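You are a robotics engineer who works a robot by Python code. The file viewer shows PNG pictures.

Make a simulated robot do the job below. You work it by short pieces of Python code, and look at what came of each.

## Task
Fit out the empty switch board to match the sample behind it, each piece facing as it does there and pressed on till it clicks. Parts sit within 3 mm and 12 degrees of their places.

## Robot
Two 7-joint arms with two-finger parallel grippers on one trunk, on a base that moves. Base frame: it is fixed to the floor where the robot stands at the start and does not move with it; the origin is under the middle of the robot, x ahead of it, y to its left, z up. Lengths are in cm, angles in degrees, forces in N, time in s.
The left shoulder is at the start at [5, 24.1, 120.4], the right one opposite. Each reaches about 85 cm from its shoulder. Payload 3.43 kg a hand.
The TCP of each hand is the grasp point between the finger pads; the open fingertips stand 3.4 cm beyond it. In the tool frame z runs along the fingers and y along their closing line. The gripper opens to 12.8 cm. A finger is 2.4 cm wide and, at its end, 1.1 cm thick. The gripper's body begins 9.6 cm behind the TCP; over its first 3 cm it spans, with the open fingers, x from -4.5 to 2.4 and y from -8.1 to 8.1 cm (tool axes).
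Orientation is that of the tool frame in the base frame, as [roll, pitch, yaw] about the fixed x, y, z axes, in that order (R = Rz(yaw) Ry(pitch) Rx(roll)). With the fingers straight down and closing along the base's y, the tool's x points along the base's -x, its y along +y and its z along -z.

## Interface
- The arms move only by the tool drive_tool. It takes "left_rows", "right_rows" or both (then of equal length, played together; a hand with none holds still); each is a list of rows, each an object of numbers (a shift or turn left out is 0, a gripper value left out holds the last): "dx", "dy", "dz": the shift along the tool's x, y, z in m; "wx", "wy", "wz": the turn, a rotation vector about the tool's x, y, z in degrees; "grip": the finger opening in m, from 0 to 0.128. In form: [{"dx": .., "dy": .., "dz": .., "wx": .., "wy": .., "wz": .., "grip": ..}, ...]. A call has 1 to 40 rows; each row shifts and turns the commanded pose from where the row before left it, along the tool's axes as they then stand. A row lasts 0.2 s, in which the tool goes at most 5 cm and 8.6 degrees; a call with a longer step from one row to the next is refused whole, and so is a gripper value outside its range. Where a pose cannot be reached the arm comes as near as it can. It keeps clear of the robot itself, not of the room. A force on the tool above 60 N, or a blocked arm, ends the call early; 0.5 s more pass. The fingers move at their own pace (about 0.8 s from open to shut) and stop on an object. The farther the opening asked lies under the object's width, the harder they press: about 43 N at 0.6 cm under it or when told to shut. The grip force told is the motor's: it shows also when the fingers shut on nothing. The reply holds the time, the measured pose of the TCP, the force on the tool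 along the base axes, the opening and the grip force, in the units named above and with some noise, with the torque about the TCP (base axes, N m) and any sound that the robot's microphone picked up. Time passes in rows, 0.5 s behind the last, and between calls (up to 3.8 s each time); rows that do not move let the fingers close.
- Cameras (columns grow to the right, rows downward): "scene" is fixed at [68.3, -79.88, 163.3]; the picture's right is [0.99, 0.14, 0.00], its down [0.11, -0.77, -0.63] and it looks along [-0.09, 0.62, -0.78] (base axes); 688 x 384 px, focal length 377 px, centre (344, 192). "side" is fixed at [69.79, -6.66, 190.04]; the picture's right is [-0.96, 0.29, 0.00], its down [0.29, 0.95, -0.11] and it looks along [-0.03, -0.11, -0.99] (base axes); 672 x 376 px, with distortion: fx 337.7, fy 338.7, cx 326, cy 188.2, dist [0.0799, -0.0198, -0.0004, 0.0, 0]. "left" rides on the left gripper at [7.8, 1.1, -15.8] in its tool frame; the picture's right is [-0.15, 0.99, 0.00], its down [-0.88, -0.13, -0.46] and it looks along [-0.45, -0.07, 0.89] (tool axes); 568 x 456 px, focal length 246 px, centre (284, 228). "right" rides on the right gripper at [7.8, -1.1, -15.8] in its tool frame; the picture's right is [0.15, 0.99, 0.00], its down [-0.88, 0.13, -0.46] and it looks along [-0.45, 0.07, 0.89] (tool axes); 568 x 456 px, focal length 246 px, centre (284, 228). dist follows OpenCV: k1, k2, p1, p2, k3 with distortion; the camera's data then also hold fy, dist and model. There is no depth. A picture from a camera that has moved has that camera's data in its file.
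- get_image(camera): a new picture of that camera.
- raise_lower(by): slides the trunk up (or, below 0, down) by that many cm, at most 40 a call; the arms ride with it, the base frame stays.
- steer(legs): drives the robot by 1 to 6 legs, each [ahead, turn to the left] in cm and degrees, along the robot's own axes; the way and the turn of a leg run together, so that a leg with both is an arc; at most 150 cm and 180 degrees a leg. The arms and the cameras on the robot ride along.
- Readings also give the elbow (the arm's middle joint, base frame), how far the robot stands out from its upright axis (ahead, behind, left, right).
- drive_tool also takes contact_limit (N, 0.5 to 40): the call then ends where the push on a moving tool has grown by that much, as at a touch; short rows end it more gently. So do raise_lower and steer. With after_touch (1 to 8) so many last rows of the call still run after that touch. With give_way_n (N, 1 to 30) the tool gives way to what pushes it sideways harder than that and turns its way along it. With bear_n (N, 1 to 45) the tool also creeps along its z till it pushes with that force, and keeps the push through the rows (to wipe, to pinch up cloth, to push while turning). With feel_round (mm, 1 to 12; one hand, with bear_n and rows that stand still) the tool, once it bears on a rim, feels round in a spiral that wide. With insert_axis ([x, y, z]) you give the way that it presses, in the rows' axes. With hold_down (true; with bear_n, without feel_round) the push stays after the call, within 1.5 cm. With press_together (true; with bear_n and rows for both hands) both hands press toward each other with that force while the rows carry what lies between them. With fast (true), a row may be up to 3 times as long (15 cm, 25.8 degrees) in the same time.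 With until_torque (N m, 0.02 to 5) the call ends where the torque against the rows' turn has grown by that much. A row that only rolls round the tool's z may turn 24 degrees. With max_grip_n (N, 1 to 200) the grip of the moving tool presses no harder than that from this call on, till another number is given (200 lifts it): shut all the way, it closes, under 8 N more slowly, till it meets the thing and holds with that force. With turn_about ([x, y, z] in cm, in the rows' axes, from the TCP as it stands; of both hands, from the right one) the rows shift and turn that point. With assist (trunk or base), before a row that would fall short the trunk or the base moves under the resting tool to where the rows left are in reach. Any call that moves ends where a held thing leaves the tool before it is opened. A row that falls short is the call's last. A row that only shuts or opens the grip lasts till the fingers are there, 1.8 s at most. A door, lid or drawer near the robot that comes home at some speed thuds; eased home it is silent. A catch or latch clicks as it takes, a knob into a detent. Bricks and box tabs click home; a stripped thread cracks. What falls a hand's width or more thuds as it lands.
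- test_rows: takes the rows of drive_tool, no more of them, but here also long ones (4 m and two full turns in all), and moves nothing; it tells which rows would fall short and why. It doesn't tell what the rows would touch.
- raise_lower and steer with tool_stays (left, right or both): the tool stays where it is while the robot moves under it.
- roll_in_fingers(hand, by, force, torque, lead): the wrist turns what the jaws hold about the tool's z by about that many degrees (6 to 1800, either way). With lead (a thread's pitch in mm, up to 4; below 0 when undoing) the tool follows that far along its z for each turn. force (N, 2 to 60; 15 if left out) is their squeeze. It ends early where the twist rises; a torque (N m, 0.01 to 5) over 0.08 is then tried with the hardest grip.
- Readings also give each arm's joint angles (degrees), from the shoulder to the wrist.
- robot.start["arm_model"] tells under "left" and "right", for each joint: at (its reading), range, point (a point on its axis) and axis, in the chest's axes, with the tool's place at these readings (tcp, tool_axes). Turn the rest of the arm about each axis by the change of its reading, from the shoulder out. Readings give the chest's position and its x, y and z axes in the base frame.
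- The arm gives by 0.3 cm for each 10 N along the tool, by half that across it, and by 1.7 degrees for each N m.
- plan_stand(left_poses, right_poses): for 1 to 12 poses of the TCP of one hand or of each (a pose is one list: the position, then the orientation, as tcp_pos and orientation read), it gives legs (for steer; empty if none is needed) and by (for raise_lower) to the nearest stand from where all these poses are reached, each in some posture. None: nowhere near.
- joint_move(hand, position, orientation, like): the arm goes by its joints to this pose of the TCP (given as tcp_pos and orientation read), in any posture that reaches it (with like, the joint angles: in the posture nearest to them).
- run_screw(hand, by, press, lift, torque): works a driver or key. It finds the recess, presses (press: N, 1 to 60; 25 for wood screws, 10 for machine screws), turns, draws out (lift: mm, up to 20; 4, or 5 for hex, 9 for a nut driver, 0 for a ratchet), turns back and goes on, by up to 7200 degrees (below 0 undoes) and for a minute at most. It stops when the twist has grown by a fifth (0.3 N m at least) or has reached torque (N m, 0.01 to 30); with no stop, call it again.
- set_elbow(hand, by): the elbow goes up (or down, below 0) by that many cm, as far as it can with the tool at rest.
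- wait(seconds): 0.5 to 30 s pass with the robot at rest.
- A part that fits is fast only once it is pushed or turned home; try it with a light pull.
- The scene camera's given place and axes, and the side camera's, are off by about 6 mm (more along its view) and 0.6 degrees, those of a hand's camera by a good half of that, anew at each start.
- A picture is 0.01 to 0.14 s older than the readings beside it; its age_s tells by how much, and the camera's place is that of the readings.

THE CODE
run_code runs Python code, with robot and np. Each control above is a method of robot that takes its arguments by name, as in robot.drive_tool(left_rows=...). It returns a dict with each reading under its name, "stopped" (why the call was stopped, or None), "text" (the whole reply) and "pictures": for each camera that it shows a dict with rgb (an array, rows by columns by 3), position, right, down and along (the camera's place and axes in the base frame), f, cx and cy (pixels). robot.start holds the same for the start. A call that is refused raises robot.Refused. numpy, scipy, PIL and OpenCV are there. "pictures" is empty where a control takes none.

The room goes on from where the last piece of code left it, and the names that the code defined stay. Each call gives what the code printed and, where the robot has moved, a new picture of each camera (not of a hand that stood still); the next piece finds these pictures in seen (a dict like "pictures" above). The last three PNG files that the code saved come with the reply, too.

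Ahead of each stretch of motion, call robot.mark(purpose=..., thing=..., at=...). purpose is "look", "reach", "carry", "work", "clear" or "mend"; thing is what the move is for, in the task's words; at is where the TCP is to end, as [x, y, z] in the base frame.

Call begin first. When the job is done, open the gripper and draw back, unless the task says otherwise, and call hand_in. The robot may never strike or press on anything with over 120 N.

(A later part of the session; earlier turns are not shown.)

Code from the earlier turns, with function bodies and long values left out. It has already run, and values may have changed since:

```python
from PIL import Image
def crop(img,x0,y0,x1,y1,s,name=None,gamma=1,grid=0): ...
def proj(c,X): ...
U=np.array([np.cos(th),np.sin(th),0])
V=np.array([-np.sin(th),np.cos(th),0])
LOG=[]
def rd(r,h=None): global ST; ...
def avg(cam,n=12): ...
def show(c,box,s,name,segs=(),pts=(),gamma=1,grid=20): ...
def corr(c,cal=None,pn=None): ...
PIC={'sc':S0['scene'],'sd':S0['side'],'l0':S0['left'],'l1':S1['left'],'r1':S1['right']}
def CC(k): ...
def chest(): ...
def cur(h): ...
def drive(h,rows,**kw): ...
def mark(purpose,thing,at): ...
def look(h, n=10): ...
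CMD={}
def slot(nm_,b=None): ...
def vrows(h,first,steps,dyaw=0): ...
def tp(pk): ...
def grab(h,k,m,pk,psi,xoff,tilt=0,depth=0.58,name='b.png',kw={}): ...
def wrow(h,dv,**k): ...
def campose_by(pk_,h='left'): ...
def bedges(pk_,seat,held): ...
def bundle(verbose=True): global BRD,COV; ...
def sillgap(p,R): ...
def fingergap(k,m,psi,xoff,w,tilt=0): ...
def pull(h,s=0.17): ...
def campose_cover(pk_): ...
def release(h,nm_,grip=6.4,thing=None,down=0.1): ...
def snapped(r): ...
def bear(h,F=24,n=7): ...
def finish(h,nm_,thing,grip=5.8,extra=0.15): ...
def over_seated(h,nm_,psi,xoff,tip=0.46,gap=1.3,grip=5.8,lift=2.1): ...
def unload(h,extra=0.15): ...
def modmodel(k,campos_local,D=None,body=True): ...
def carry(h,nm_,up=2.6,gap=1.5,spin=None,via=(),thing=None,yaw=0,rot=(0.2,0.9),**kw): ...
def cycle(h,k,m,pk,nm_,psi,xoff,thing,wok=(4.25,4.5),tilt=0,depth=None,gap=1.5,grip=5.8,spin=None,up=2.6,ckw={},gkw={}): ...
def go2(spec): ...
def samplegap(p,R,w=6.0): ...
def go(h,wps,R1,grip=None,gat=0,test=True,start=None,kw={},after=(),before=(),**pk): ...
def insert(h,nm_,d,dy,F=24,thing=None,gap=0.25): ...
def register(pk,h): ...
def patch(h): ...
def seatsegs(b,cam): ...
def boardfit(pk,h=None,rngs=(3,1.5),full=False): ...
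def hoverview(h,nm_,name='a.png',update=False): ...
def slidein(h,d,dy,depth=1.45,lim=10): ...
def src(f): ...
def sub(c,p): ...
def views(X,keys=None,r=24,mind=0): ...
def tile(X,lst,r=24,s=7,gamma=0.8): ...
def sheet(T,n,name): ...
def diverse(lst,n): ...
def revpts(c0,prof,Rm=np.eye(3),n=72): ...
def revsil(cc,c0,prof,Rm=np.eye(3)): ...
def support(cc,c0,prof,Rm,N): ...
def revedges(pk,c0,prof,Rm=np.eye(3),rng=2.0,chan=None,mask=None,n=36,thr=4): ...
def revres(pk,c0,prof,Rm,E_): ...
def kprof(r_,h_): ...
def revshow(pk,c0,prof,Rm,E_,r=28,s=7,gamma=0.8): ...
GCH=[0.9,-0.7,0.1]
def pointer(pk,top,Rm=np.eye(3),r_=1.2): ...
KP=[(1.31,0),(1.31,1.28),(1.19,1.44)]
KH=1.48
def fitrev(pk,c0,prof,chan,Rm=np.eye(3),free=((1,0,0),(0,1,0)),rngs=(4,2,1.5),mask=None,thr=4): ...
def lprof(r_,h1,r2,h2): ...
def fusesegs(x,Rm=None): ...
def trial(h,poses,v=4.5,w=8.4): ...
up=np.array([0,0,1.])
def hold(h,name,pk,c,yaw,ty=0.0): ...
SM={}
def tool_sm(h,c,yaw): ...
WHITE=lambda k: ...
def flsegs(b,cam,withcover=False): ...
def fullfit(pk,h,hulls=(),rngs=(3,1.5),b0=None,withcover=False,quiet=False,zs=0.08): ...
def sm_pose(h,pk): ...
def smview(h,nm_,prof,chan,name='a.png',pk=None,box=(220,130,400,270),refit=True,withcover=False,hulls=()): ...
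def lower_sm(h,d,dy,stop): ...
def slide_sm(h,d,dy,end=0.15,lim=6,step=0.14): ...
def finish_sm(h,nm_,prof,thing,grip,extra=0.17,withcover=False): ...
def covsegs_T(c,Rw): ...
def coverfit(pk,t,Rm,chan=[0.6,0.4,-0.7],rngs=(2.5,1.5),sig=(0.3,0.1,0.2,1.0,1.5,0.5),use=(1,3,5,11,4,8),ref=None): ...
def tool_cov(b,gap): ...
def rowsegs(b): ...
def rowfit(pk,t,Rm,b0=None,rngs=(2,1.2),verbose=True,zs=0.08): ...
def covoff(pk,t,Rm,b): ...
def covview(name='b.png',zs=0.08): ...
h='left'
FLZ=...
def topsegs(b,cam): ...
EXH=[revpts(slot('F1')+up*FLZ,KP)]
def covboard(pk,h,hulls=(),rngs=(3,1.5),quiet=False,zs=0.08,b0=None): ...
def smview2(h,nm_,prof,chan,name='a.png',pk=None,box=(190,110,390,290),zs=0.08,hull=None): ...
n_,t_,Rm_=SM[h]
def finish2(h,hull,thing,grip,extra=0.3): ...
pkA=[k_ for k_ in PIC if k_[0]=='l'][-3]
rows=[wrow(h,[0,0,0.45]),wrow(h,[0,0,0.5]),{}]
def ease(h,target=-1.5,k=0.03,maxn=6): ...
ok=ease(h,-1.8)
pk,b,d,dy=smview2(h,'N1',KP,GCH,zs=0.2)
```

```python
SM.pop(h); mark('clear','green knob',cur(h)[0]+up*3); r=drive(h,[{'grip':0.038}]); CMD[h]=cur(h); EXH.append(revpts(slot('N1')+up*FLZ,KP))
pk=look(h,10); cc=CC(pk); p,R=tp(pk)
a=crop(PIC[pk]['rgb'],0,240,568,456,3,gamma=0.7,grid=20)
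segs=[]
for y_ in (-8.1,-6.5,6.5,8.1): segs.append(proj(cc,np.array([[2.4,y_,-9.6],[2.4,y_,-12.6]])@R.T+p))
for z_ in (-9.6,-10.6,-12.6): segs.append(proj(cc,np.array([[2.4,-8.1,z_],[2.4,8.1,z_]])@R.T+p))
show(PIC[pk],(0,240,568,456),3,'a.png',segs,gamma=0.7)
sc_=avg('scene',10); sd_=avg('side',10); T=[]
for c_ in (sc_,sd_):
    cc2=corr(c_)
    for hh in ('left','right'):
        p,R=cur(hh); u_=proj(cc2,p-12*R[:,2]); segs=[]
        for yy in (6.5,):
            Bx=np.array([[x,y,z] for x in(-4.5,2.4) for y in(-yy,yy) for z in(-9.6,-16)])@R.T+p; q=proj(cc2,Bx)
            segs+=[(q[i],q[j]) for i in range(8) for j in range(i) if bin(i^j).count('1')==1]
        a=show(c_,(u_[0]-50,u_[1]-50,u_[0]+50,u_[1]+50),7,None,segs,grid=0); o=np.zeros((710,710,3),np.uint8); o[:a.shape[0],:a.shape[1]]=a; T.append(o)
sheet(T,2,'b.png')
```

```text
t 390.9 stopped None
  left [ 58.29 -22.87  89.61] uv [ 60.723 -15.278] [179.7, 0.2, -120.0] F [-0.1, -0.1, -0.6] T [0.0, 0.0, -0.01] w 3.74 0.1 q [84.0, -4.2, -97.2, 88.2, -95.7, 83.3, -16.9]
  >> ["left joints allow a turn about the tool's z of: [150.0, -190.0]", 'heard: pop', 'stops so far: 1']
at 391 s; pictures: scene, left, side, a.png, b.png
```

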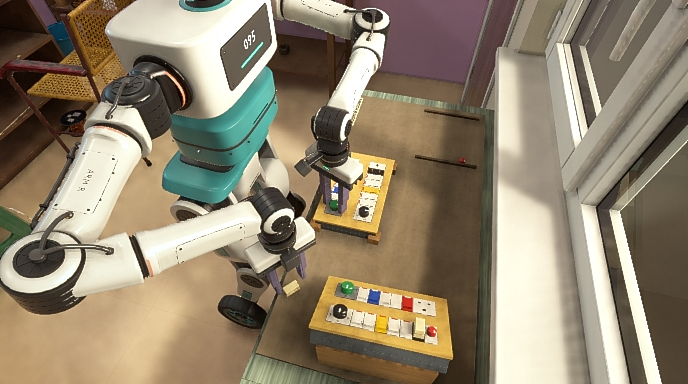

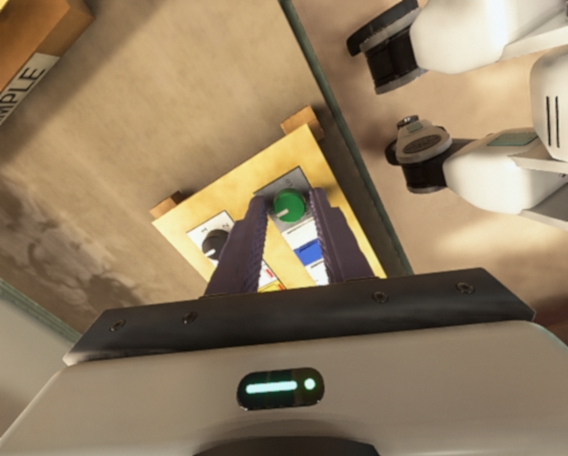

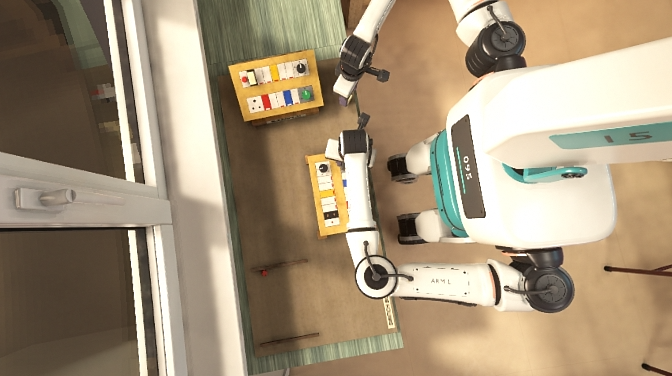

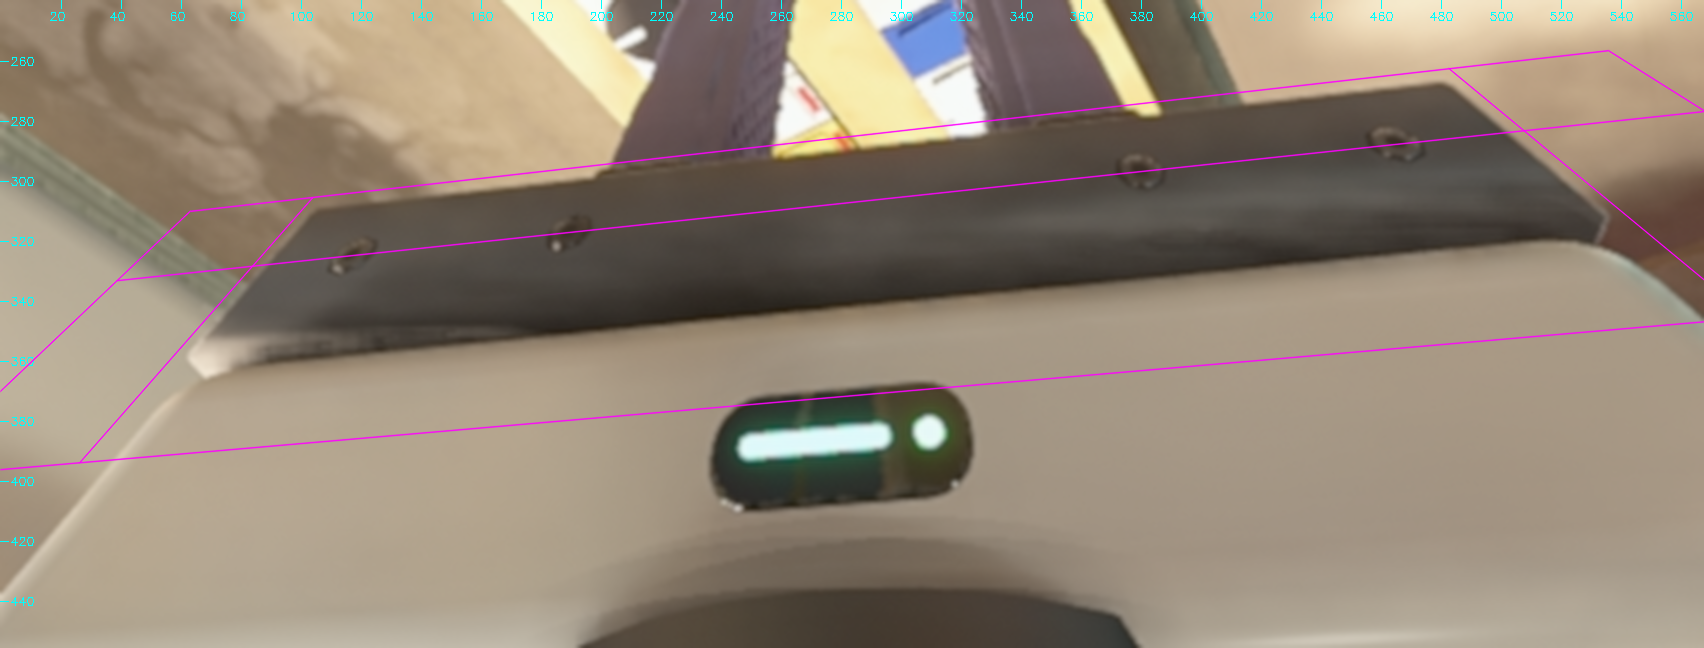

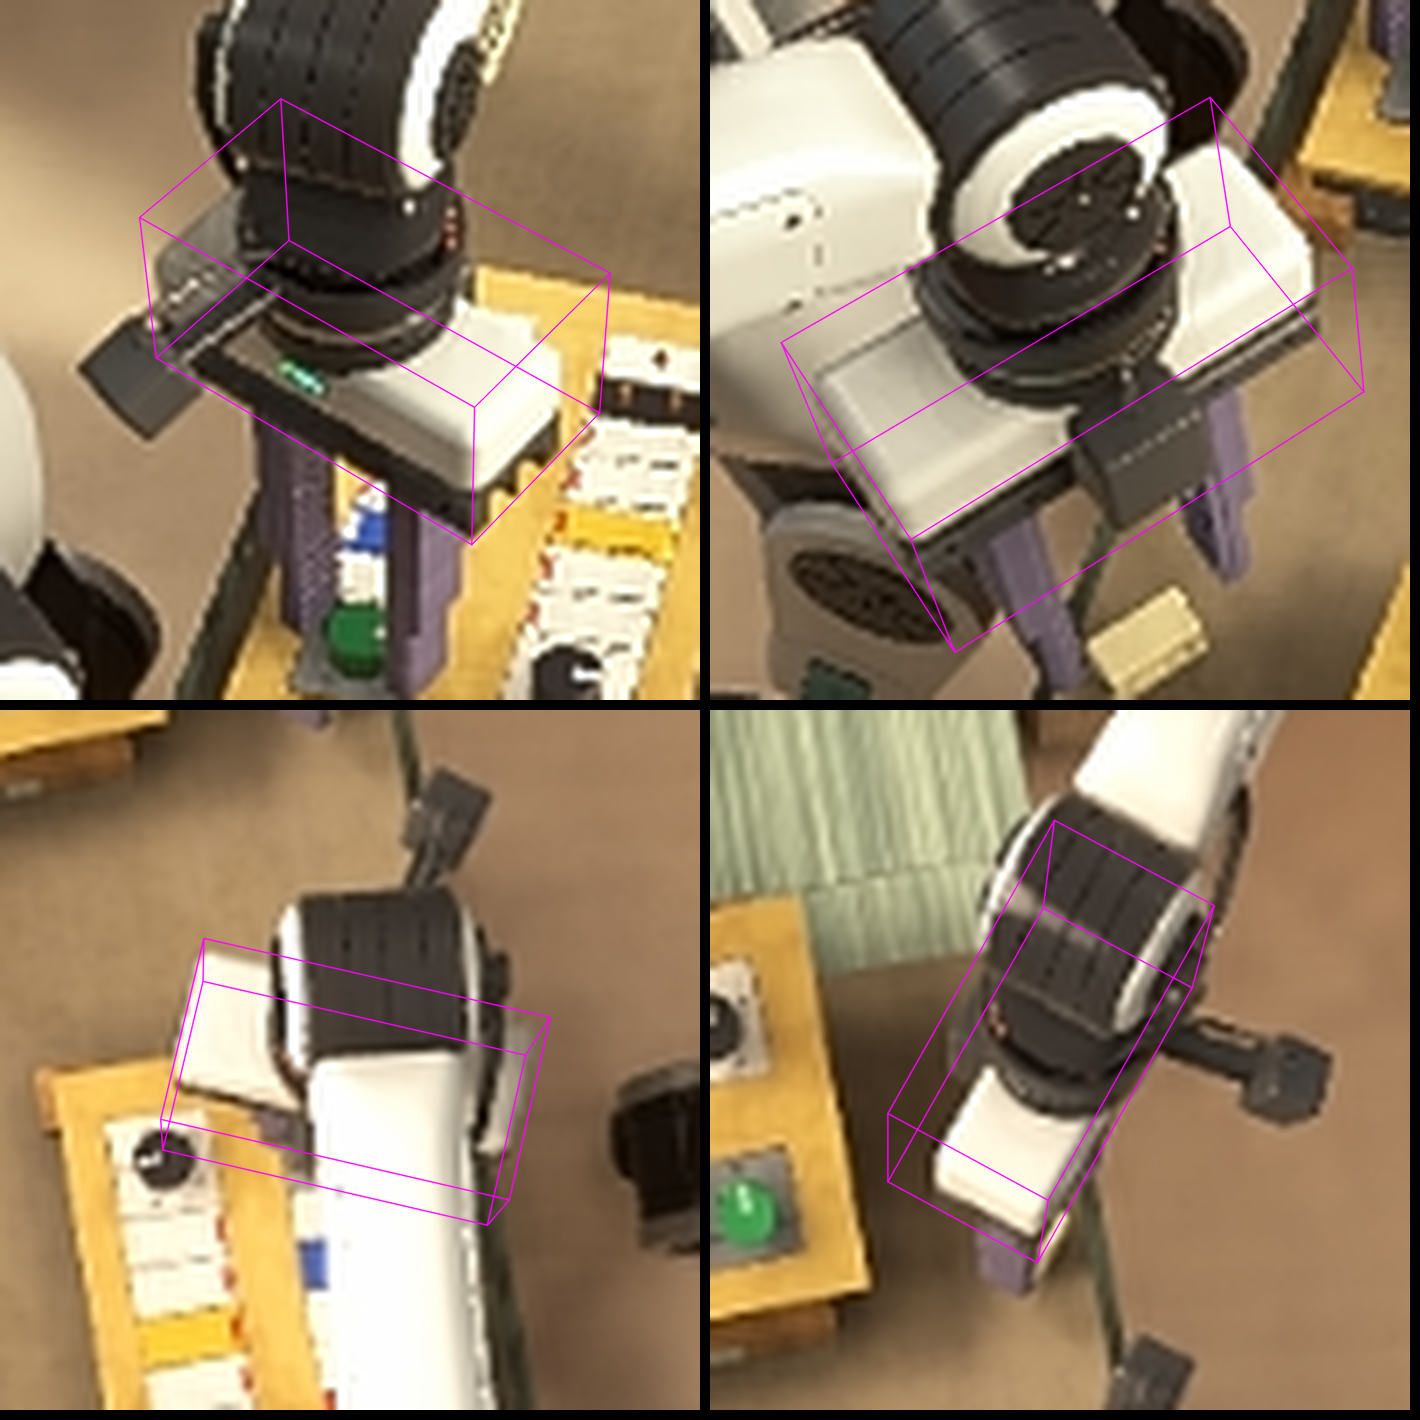

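```python
EXH.pop()
pk=look(h,14); c0=slot('N1')+up*FLZ; b,E_=covboard(pk,h,[revpts(c0,KP)]); cs_=slot('N1',b)+up*FLZ
p,R=tp(pk); c2,E0=fitrev(pk,cs_,KP,GCH,free=[R[:,1],up],rngs=(2,1.5)); a2=pointer(pk,c2+up*KH)
print('knob vs seat',(c2-cs_)@U,(c2-cs_)@V,c2[2]-cs_[2],'pointer',a2,'board yaw',b[3],'in tool',R.T@(c2-p))
Image.fromarray(revshow(pk,c2,KP,np.eye(3),E0,r=45,s=9)).save('a.png')
```

```text
board d [ 0.044  0.007 -0.058  0.065] bias [ 0.2  -0.26] n 41 25 rms 0.47
    {'0o': (25, -0.21), '1o': (7, -0.19), '3o': (9, -0.22), '4w': (6, 0.27), '5f': (9, 0.13), '7w': (2, 0.37), '8w': (6, 0.37), '9f': (2, 0.78)}
rev fit [ 58.2   -22.776  85.771] bias -0.02 n 29 rms 1.13
knob vs seat -0.01750273007781607 0.007279788936122177 0.06470419304383768 pointer (np.float64(-5.234491212083197), np.float64(-7.057757004997794), np.float64(0.6275166270654065)) board yaw -7.168627774500193 in tool [0.072 0.056 3.813]
at 391 s; pictures: a.png
```

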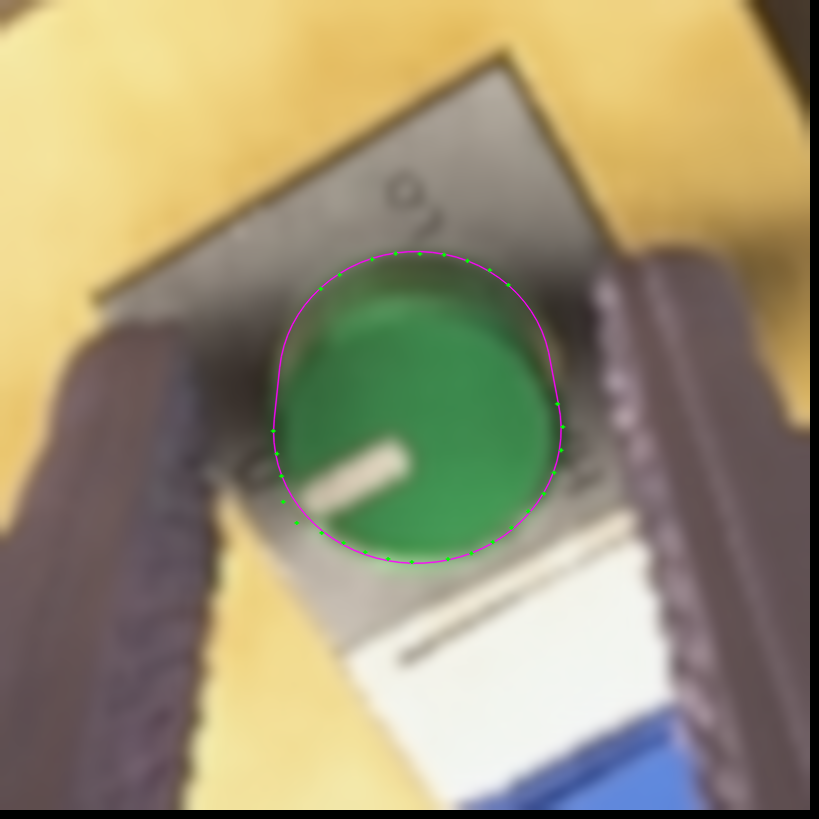

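```python
mark('mend','green knob',cur(h)[0]-up*0.15)
r=drive(h,[{'grip':0.0},wrow(h,[0,0,0.45]),wrow(h,[0,0,0.5]),{}]); CMD[h]=cur(h)
tk=R.T@(c2-p); tk[1]=-0.01; SM[h]=('green',tk,Rm_)
pk=look(h,14); c,Rw=sm_pose(h,pk); p,R=tp(pk); c3,E0=fitrev(pk,c,KP,GCH,Rm=Rw,free=[R[:,0]],rngs=(2,1.2)); tk=tk+[(c3-c)@R[:,0]-0.022,0,0]; SM[h]=('green',tk,Rm_); print(tk)
pk,b,d,dy=smview2(h,'N1',KP,GCH,'b.png',pk=pk); print(pointer(pk,c3+up*KH,Rw))
if np.hypot(d[0],d[1])<0.25:
    r=slide_sm(h,d,0,end=0.1,step=0.18)
    pk,b,d,dy=smview2(h,'N1',KP,GCH)
    if d[2]>-0.4:
        r=bear(h,22,n=8); print('SNAP',[l for l in r['text'].split('\n') if 'heard' in l]); pk,b,d,dy=smview2(h,'N1',KP,GCH)
```

```text
t 392.2 stopped None
  left [ 58.13 -22.81  90.39] uv [ 60.557 -15.239] [179.7, 0.1, -120.0] F [-0.4, -0.5, 0.3] T [-0.01, 0.02, 0.0] w 2.55 43.0 q [84.9, -4.1, -96.4, 88.7, -94.9, 84.1, -16.7]
  >> ["left joints allow a turn about the tool's z of: [150.0, -190.0]", 'stops so far: 1']
rev fit [ 58.225 -22.827  86.778] bias -0.07 n 30 rms 1.02
[ 0.046 -0.01   3.813]
rev fit [ 58.225 -22.827  86.778] bias -0.07 n 30 rms 1.02
board d [ 0.032 -0.009 -0.002  0.192] bias [ 0.21 -0.18] n 52 24 rms 0.47
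    {'0o': (24, -0.21), '1o': (8, -0.21), '3o': (20, -0.21), '4w': (8, 0.17), '5f': (6, 0.06), '7w': (2, 0.14), '8w': (6, 0.26), '9f': (1, 0.8), '11w': (1, 0.27)}
to seat du,dv,dz [-0.015 -0.006 -1.015] dyaw 0.12 tilt [0.2   0.002] slip x 0.022
(np.float64(6.083810219839448), np.float64(2.369383419816301), np.float64(0.5924938639594242))
t 394.0 stopped None
  left [ 58.17 -22.82  89.64] uv [ 60.598 -15.244] [179.7, 0.1, -120.0] F [-0.2, 0.3, 2.3] T [0.01, -0.01, 0.0] w 2.55 43.0 q [84.1, -4.3, -97.1, 88.3, -95.6, 83.4, -16.8]
  >> ["left joints allow a turn about the tool's z of: [150.0, -190.0]", 'stops so far: 1']
rev fit [ 58.261 -22.914  85.952] bias -0.09 n 31 rms 0.95
board d [ 0.11  -0.053  0.001  0.116] bias [ 0.24 -0.25] n 53 23 rms 0.42
    {'0o': (25, -0.24), '1o': (8, -0.25), '3o': (20, -0.24), '4w': (6, 0.22), '5f': (6, 0.13), '7w': (2, 0.3), '8w': (6, 0.34), '9f': (2, 0.67), '11w': (1, 0.28)}
to seat du,dv,dz [ 0.011  0.047 -0.186] dyaw 0.16 tilt [0.153 0.078] slip x 0.022
t 395.7 stopped None
  left [ 58.23 -22.93  89.52] uv [ 60.672 -15.345] [-179.9, 0.2, -119.9] F [-1.3, 2.7, 22.1] T [0.14, -0.02, -0.01] w 2.55 42.6 q [83.9, -4.5, -97.4, 88.0, -95.9, 83.2, -16.8]
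  >> ["left joints allow a turn about the tool's z of: [150.0, -190.0]", 'stops so far: 1']
SNAP []
rev fit [ 58.169 -22.932  85.755] bias -0.09 n 31 rms 0.96
board d [ 0.007 -0.059 -0.071  0.221] bias [ 0.2  -0.25] n 53 23 rms 0.47
    {'0o': (25, -0.21), '1o': (8, -0.2), '3o': (20, -0.2), '4w': (6, 0.18), '5f': (6, 0.13), '7w': (2, 0.39), '8w': (6, 0.36), '9f': (2, 0.8), '11w': (1, 0.2)}
to seat du,dv,dz [ 0.013  0.053 -0.061] dyaw 0.16 tilt [-0.071  0.017] slip x 0.019
at 396 s; pictures: scene, left, side, b.png, a.png
```

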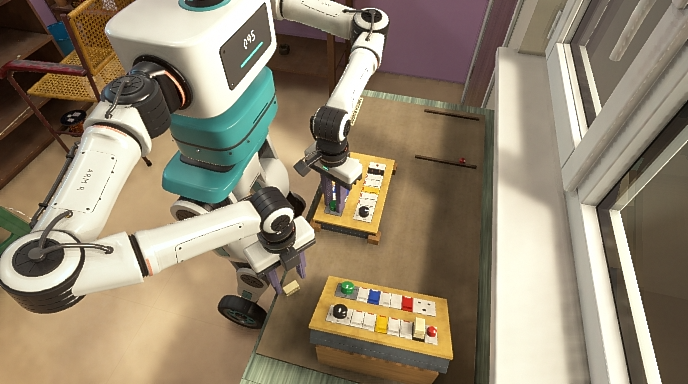

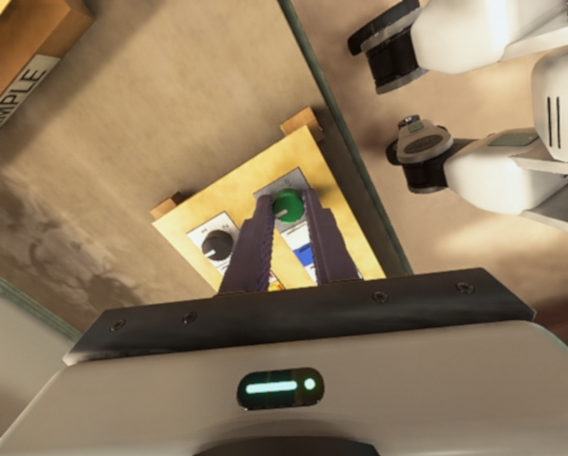

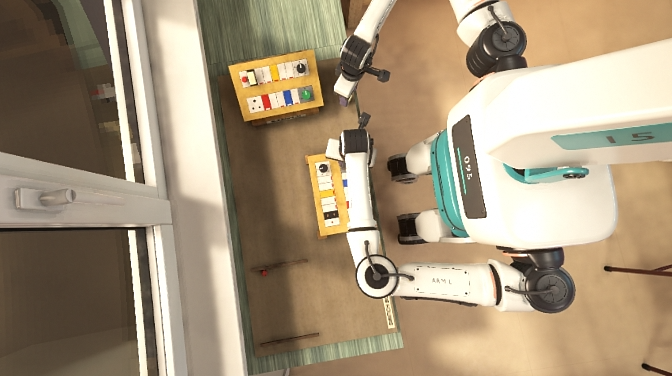

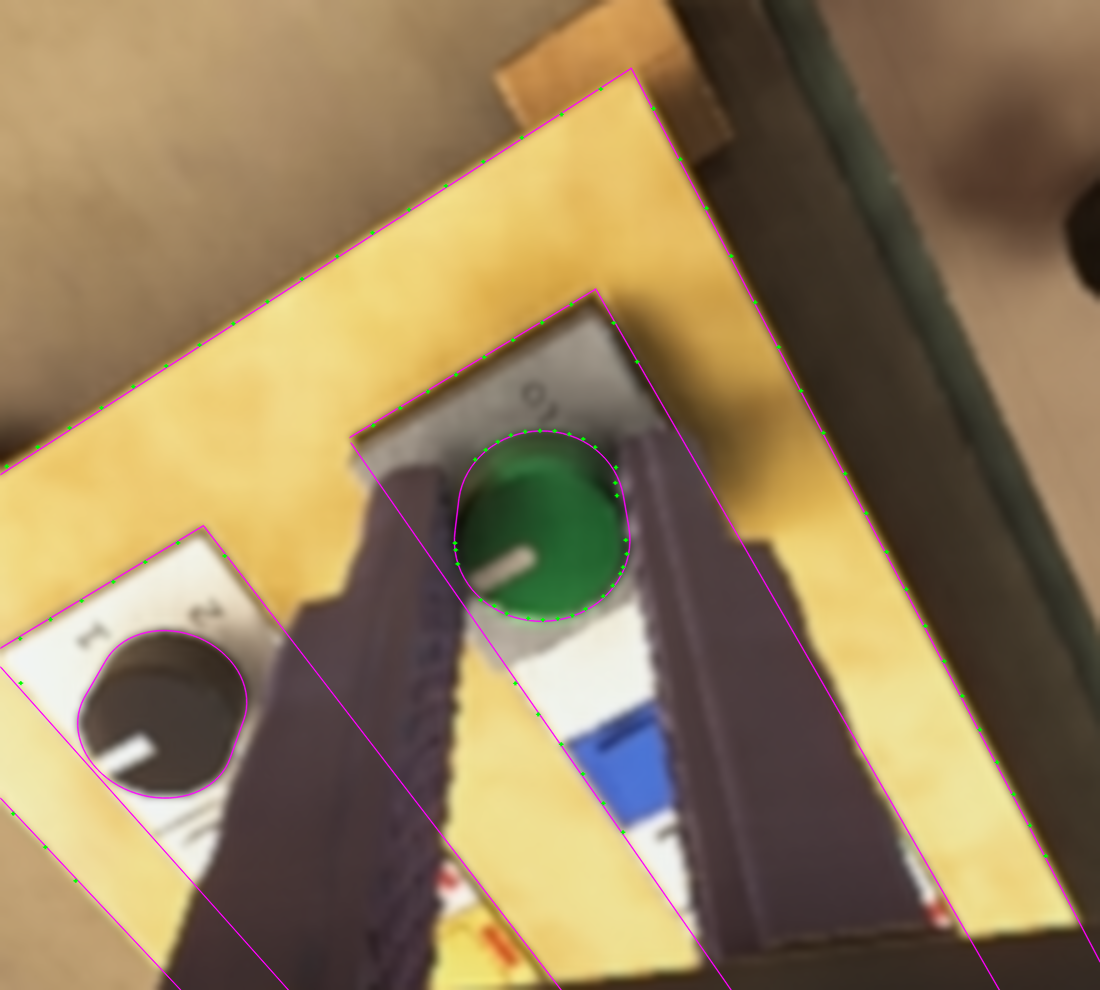

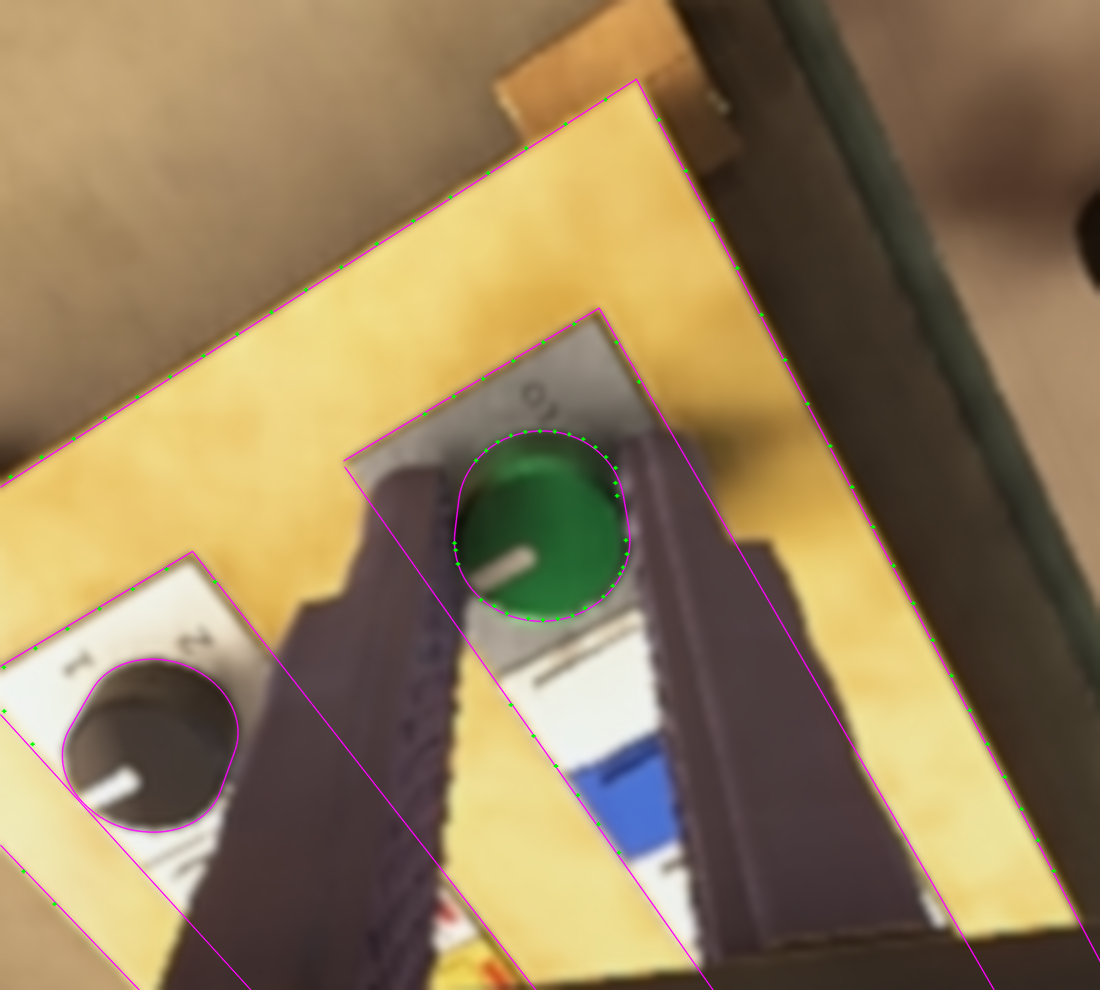

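```python
PK_SEAT0=pk; B_SEAT0=b.copy(); p_s,R_s=tp(pk); REL0=p_s-slot('N1',b); print('tool above slot',REL0@U,REL0@V,REL0[2])
mark('mend','grey regulator with green knob',cur(h)[0])
rows=[wrow(h,[0,0,0.5]),wrow(h,[0,0,0.5])]+[wrow(h,[0,0,s]) for s in (0.3,0.4,0.5,0.5,0.45,0.3)]+[{}]
r=drive(h,rows); CMD[h]=cur(h)
BOXN=np.array([[x,y,z] for x in(-2.3,2.3) for y in(-2.3,2.3) for z in(0,-0.8)]+[[x,y,-2.55] for x in(-1.9,1.9) for y in(-2,2)],float); HULN=np.vstack([BOXN,revpts(np.zeros(3),KP)])
pk,b,d,dy=smview2(h,'N1',KP,None,'a.png',hull=HULN)
show(PIC[pk],(220,130,360,270),7,'b.png',grid=20)
```

```text
tool above slot -0.014423261289580035 -0.017064476991461082 4.734196766122778
t 397.6 stopped None
  left [ 58.2  -22.87  92.03] uv [ 60.634 -15.289] [179.9, 0.2, -120.0] F [0.2, -0.3, -0.7] T [0.01, 0.01, 0.0] w 2.55 43.3 q [86.3, -4.0, -95.0, 89.1, -93.5, 85.4, -16.7]
  >> ["left joints allow a turn about the tool's z of: [150.0, -190.0]", 'stops so far: 1']
board d [0.025 0.008 0.046 0.206] bias [ 0.25 -0.2 ] n 51 11 rms 0.4
    {'0o': (23, -0.26), '1o': (7, -0.28), '3o': (21, -0.25), '5f': (3, 0.23), '8w': (6, 0.22), '9f': (1, 0.46), '11w': (1, 0.22)}
to seat du,dv,dz [-0.065  0.02  -2.611] dyaw 0.16 tilt [0.17 0.07] slip x 0.0
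at 398 s; pictures: scene, left, side, a.png, b.png
```

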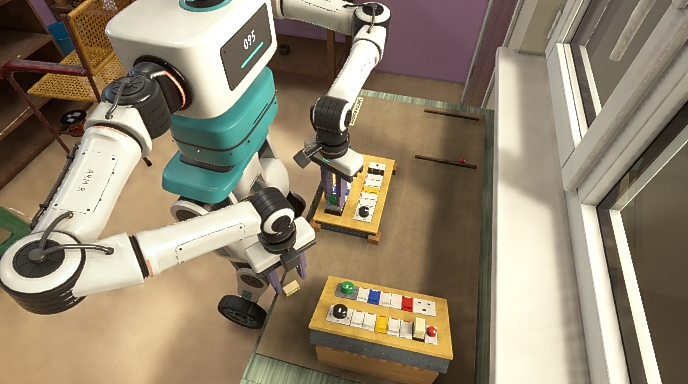

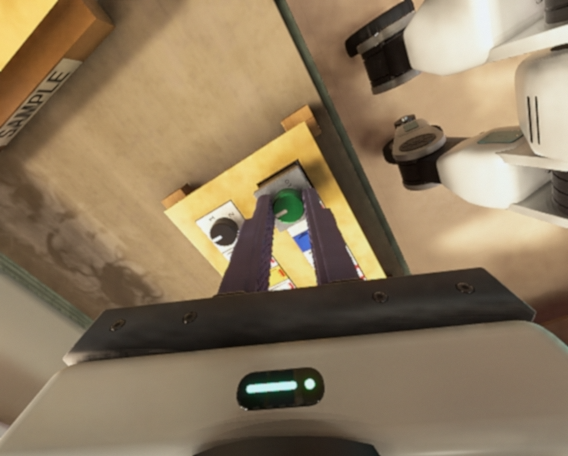

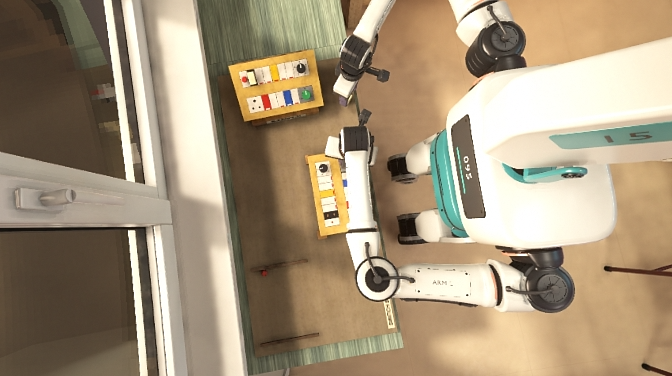

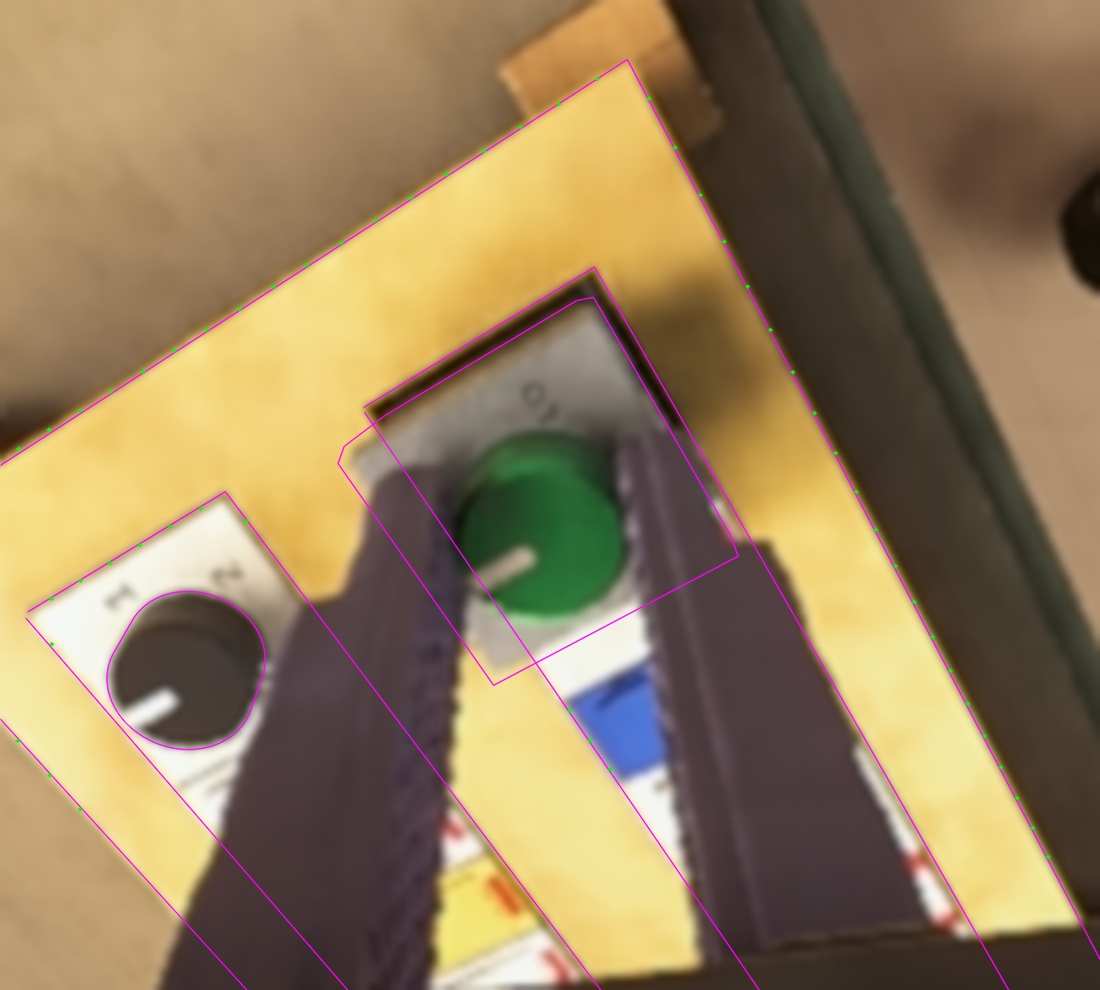

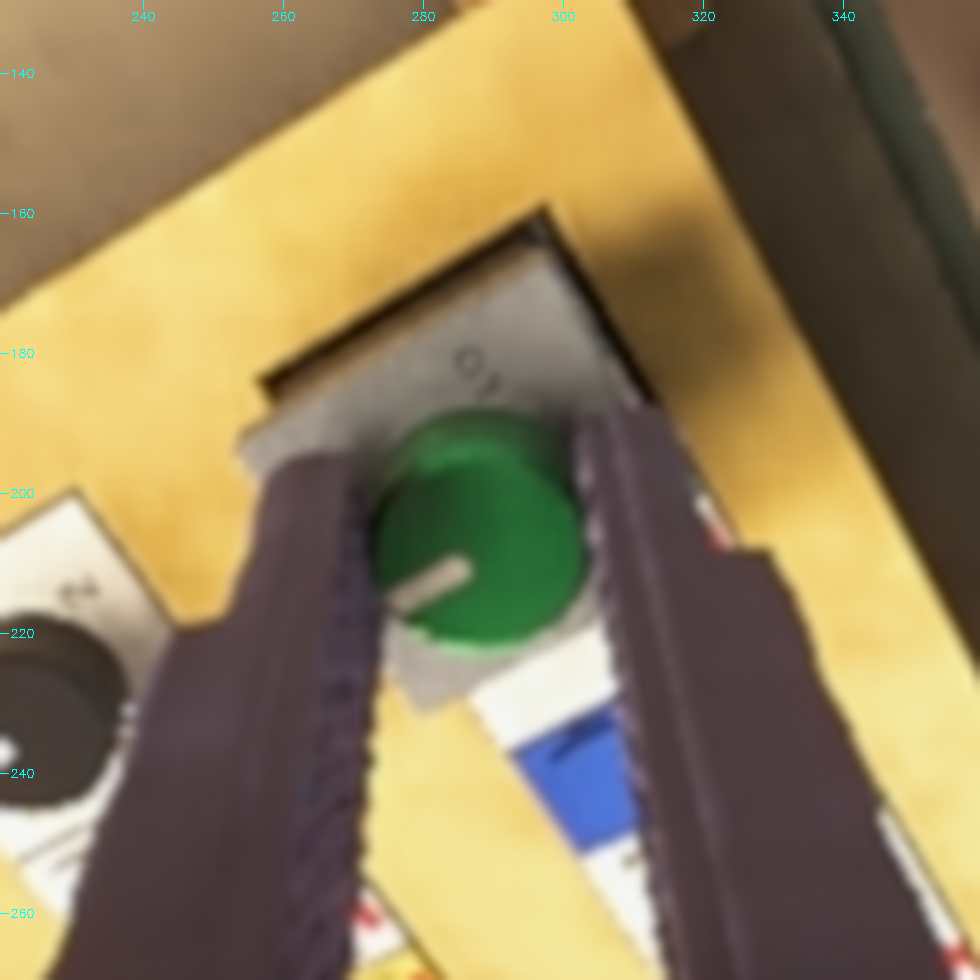

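```python
D0=0.013*U+0.04*V+np.array([0,0,-0.061])
lower_sm(h,d-D0,0,1.79+0.2)
pk,b,d,dy=smview2(h,'N1',KP,None,'a.png',hull=HULN); dd=d-D0; print('rel',dd@U,dd@V,dd[2])
if np.hypot(dd[0],dd[1])<0.2:
    steps=[0.14]*4+[0.25]*4
    r=drive(h,vrows(h,[dd[0],dd[1],0],steps),contact_limit=10); CMD[h]=cur(h)
    pk,b,d,dy=smview2(h,'N1',KP,None,'b.png',hull=HULN); dd=d-D0; print('rel',dd@U,dd@V,dd[2])
```

```text
t 398.3 stopped None
  left [ 58.07 -22.94  91.46] uv [ 60.514 -15.375] [179.8, 0.2, -119.8] F [0.0, 0.1, -0.1] T [-0.01, 0.0, 0.01] w 2.55 43.1 q [85.8, -4.1, -95.5, 89.0, -94.0, 84.9, -16.6]
  >> ["left joints allow a turn about the tool's z of: [150.0, -190.0]", 'stops so far: 1']
board d [-0.096 -0.137 -0.027  0.207] bias [ 0.18 -0.24] n 51 12 rms 0.41
    {'0o': (23, -0.2), '1o': (7, -0.19), '3o': (21, -0.18), '5f': (4, 0.25), '8w': (6, 0.26), '9f': (1, 0.66), '11w': (1, 0.23)}
to seat du,dv,dz [ 0.035  0.045 -1.996] dyaw 0.14 tilt [0.203 0.04 ] slip x 0.0
rel 0.021582119821960677 0.004526336704830646 -1.934563531617549
t 400.4 stopped None
  left [ 58.08 -22.87  89.84] uv [ 60.515 -15.305] [179.8, 0.3, -119.8] F [0.0, 0.1, -0.2] T [0.04, 0.01, 0.03] w 2.55 43.1 q [84.4, -4.2, -96.9, 88.4, -95.3, 83.6, -16.8]
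  >> ["left joints allow a turn about the tool's z of: [150.0, -190.0]", 'stops so far: 1']
board d [ 0.104 -0.036 -0.078  0.125] bias [ 0.2 -0.3] n 53 15 rms 0.48
    {'0o': (25, -0.21), '1o': (8, -0.19), '3o': (20, -0.2), '5f': (6, 0.15), '8w': (6, 0.4), '9f': (2, 0.82), '11w': (1, 0.3)}
to seat du,dv,dz [ 0.022  0.013 -0.443] dyaw 0.15 tilt [ 0.222 -0.032] slip x 0.0
rel 0.008502943738037557 -0.026660634337365752 -0.3822650174242241
at 400 s; pictures: scene, left, side, a.png, b.png
```

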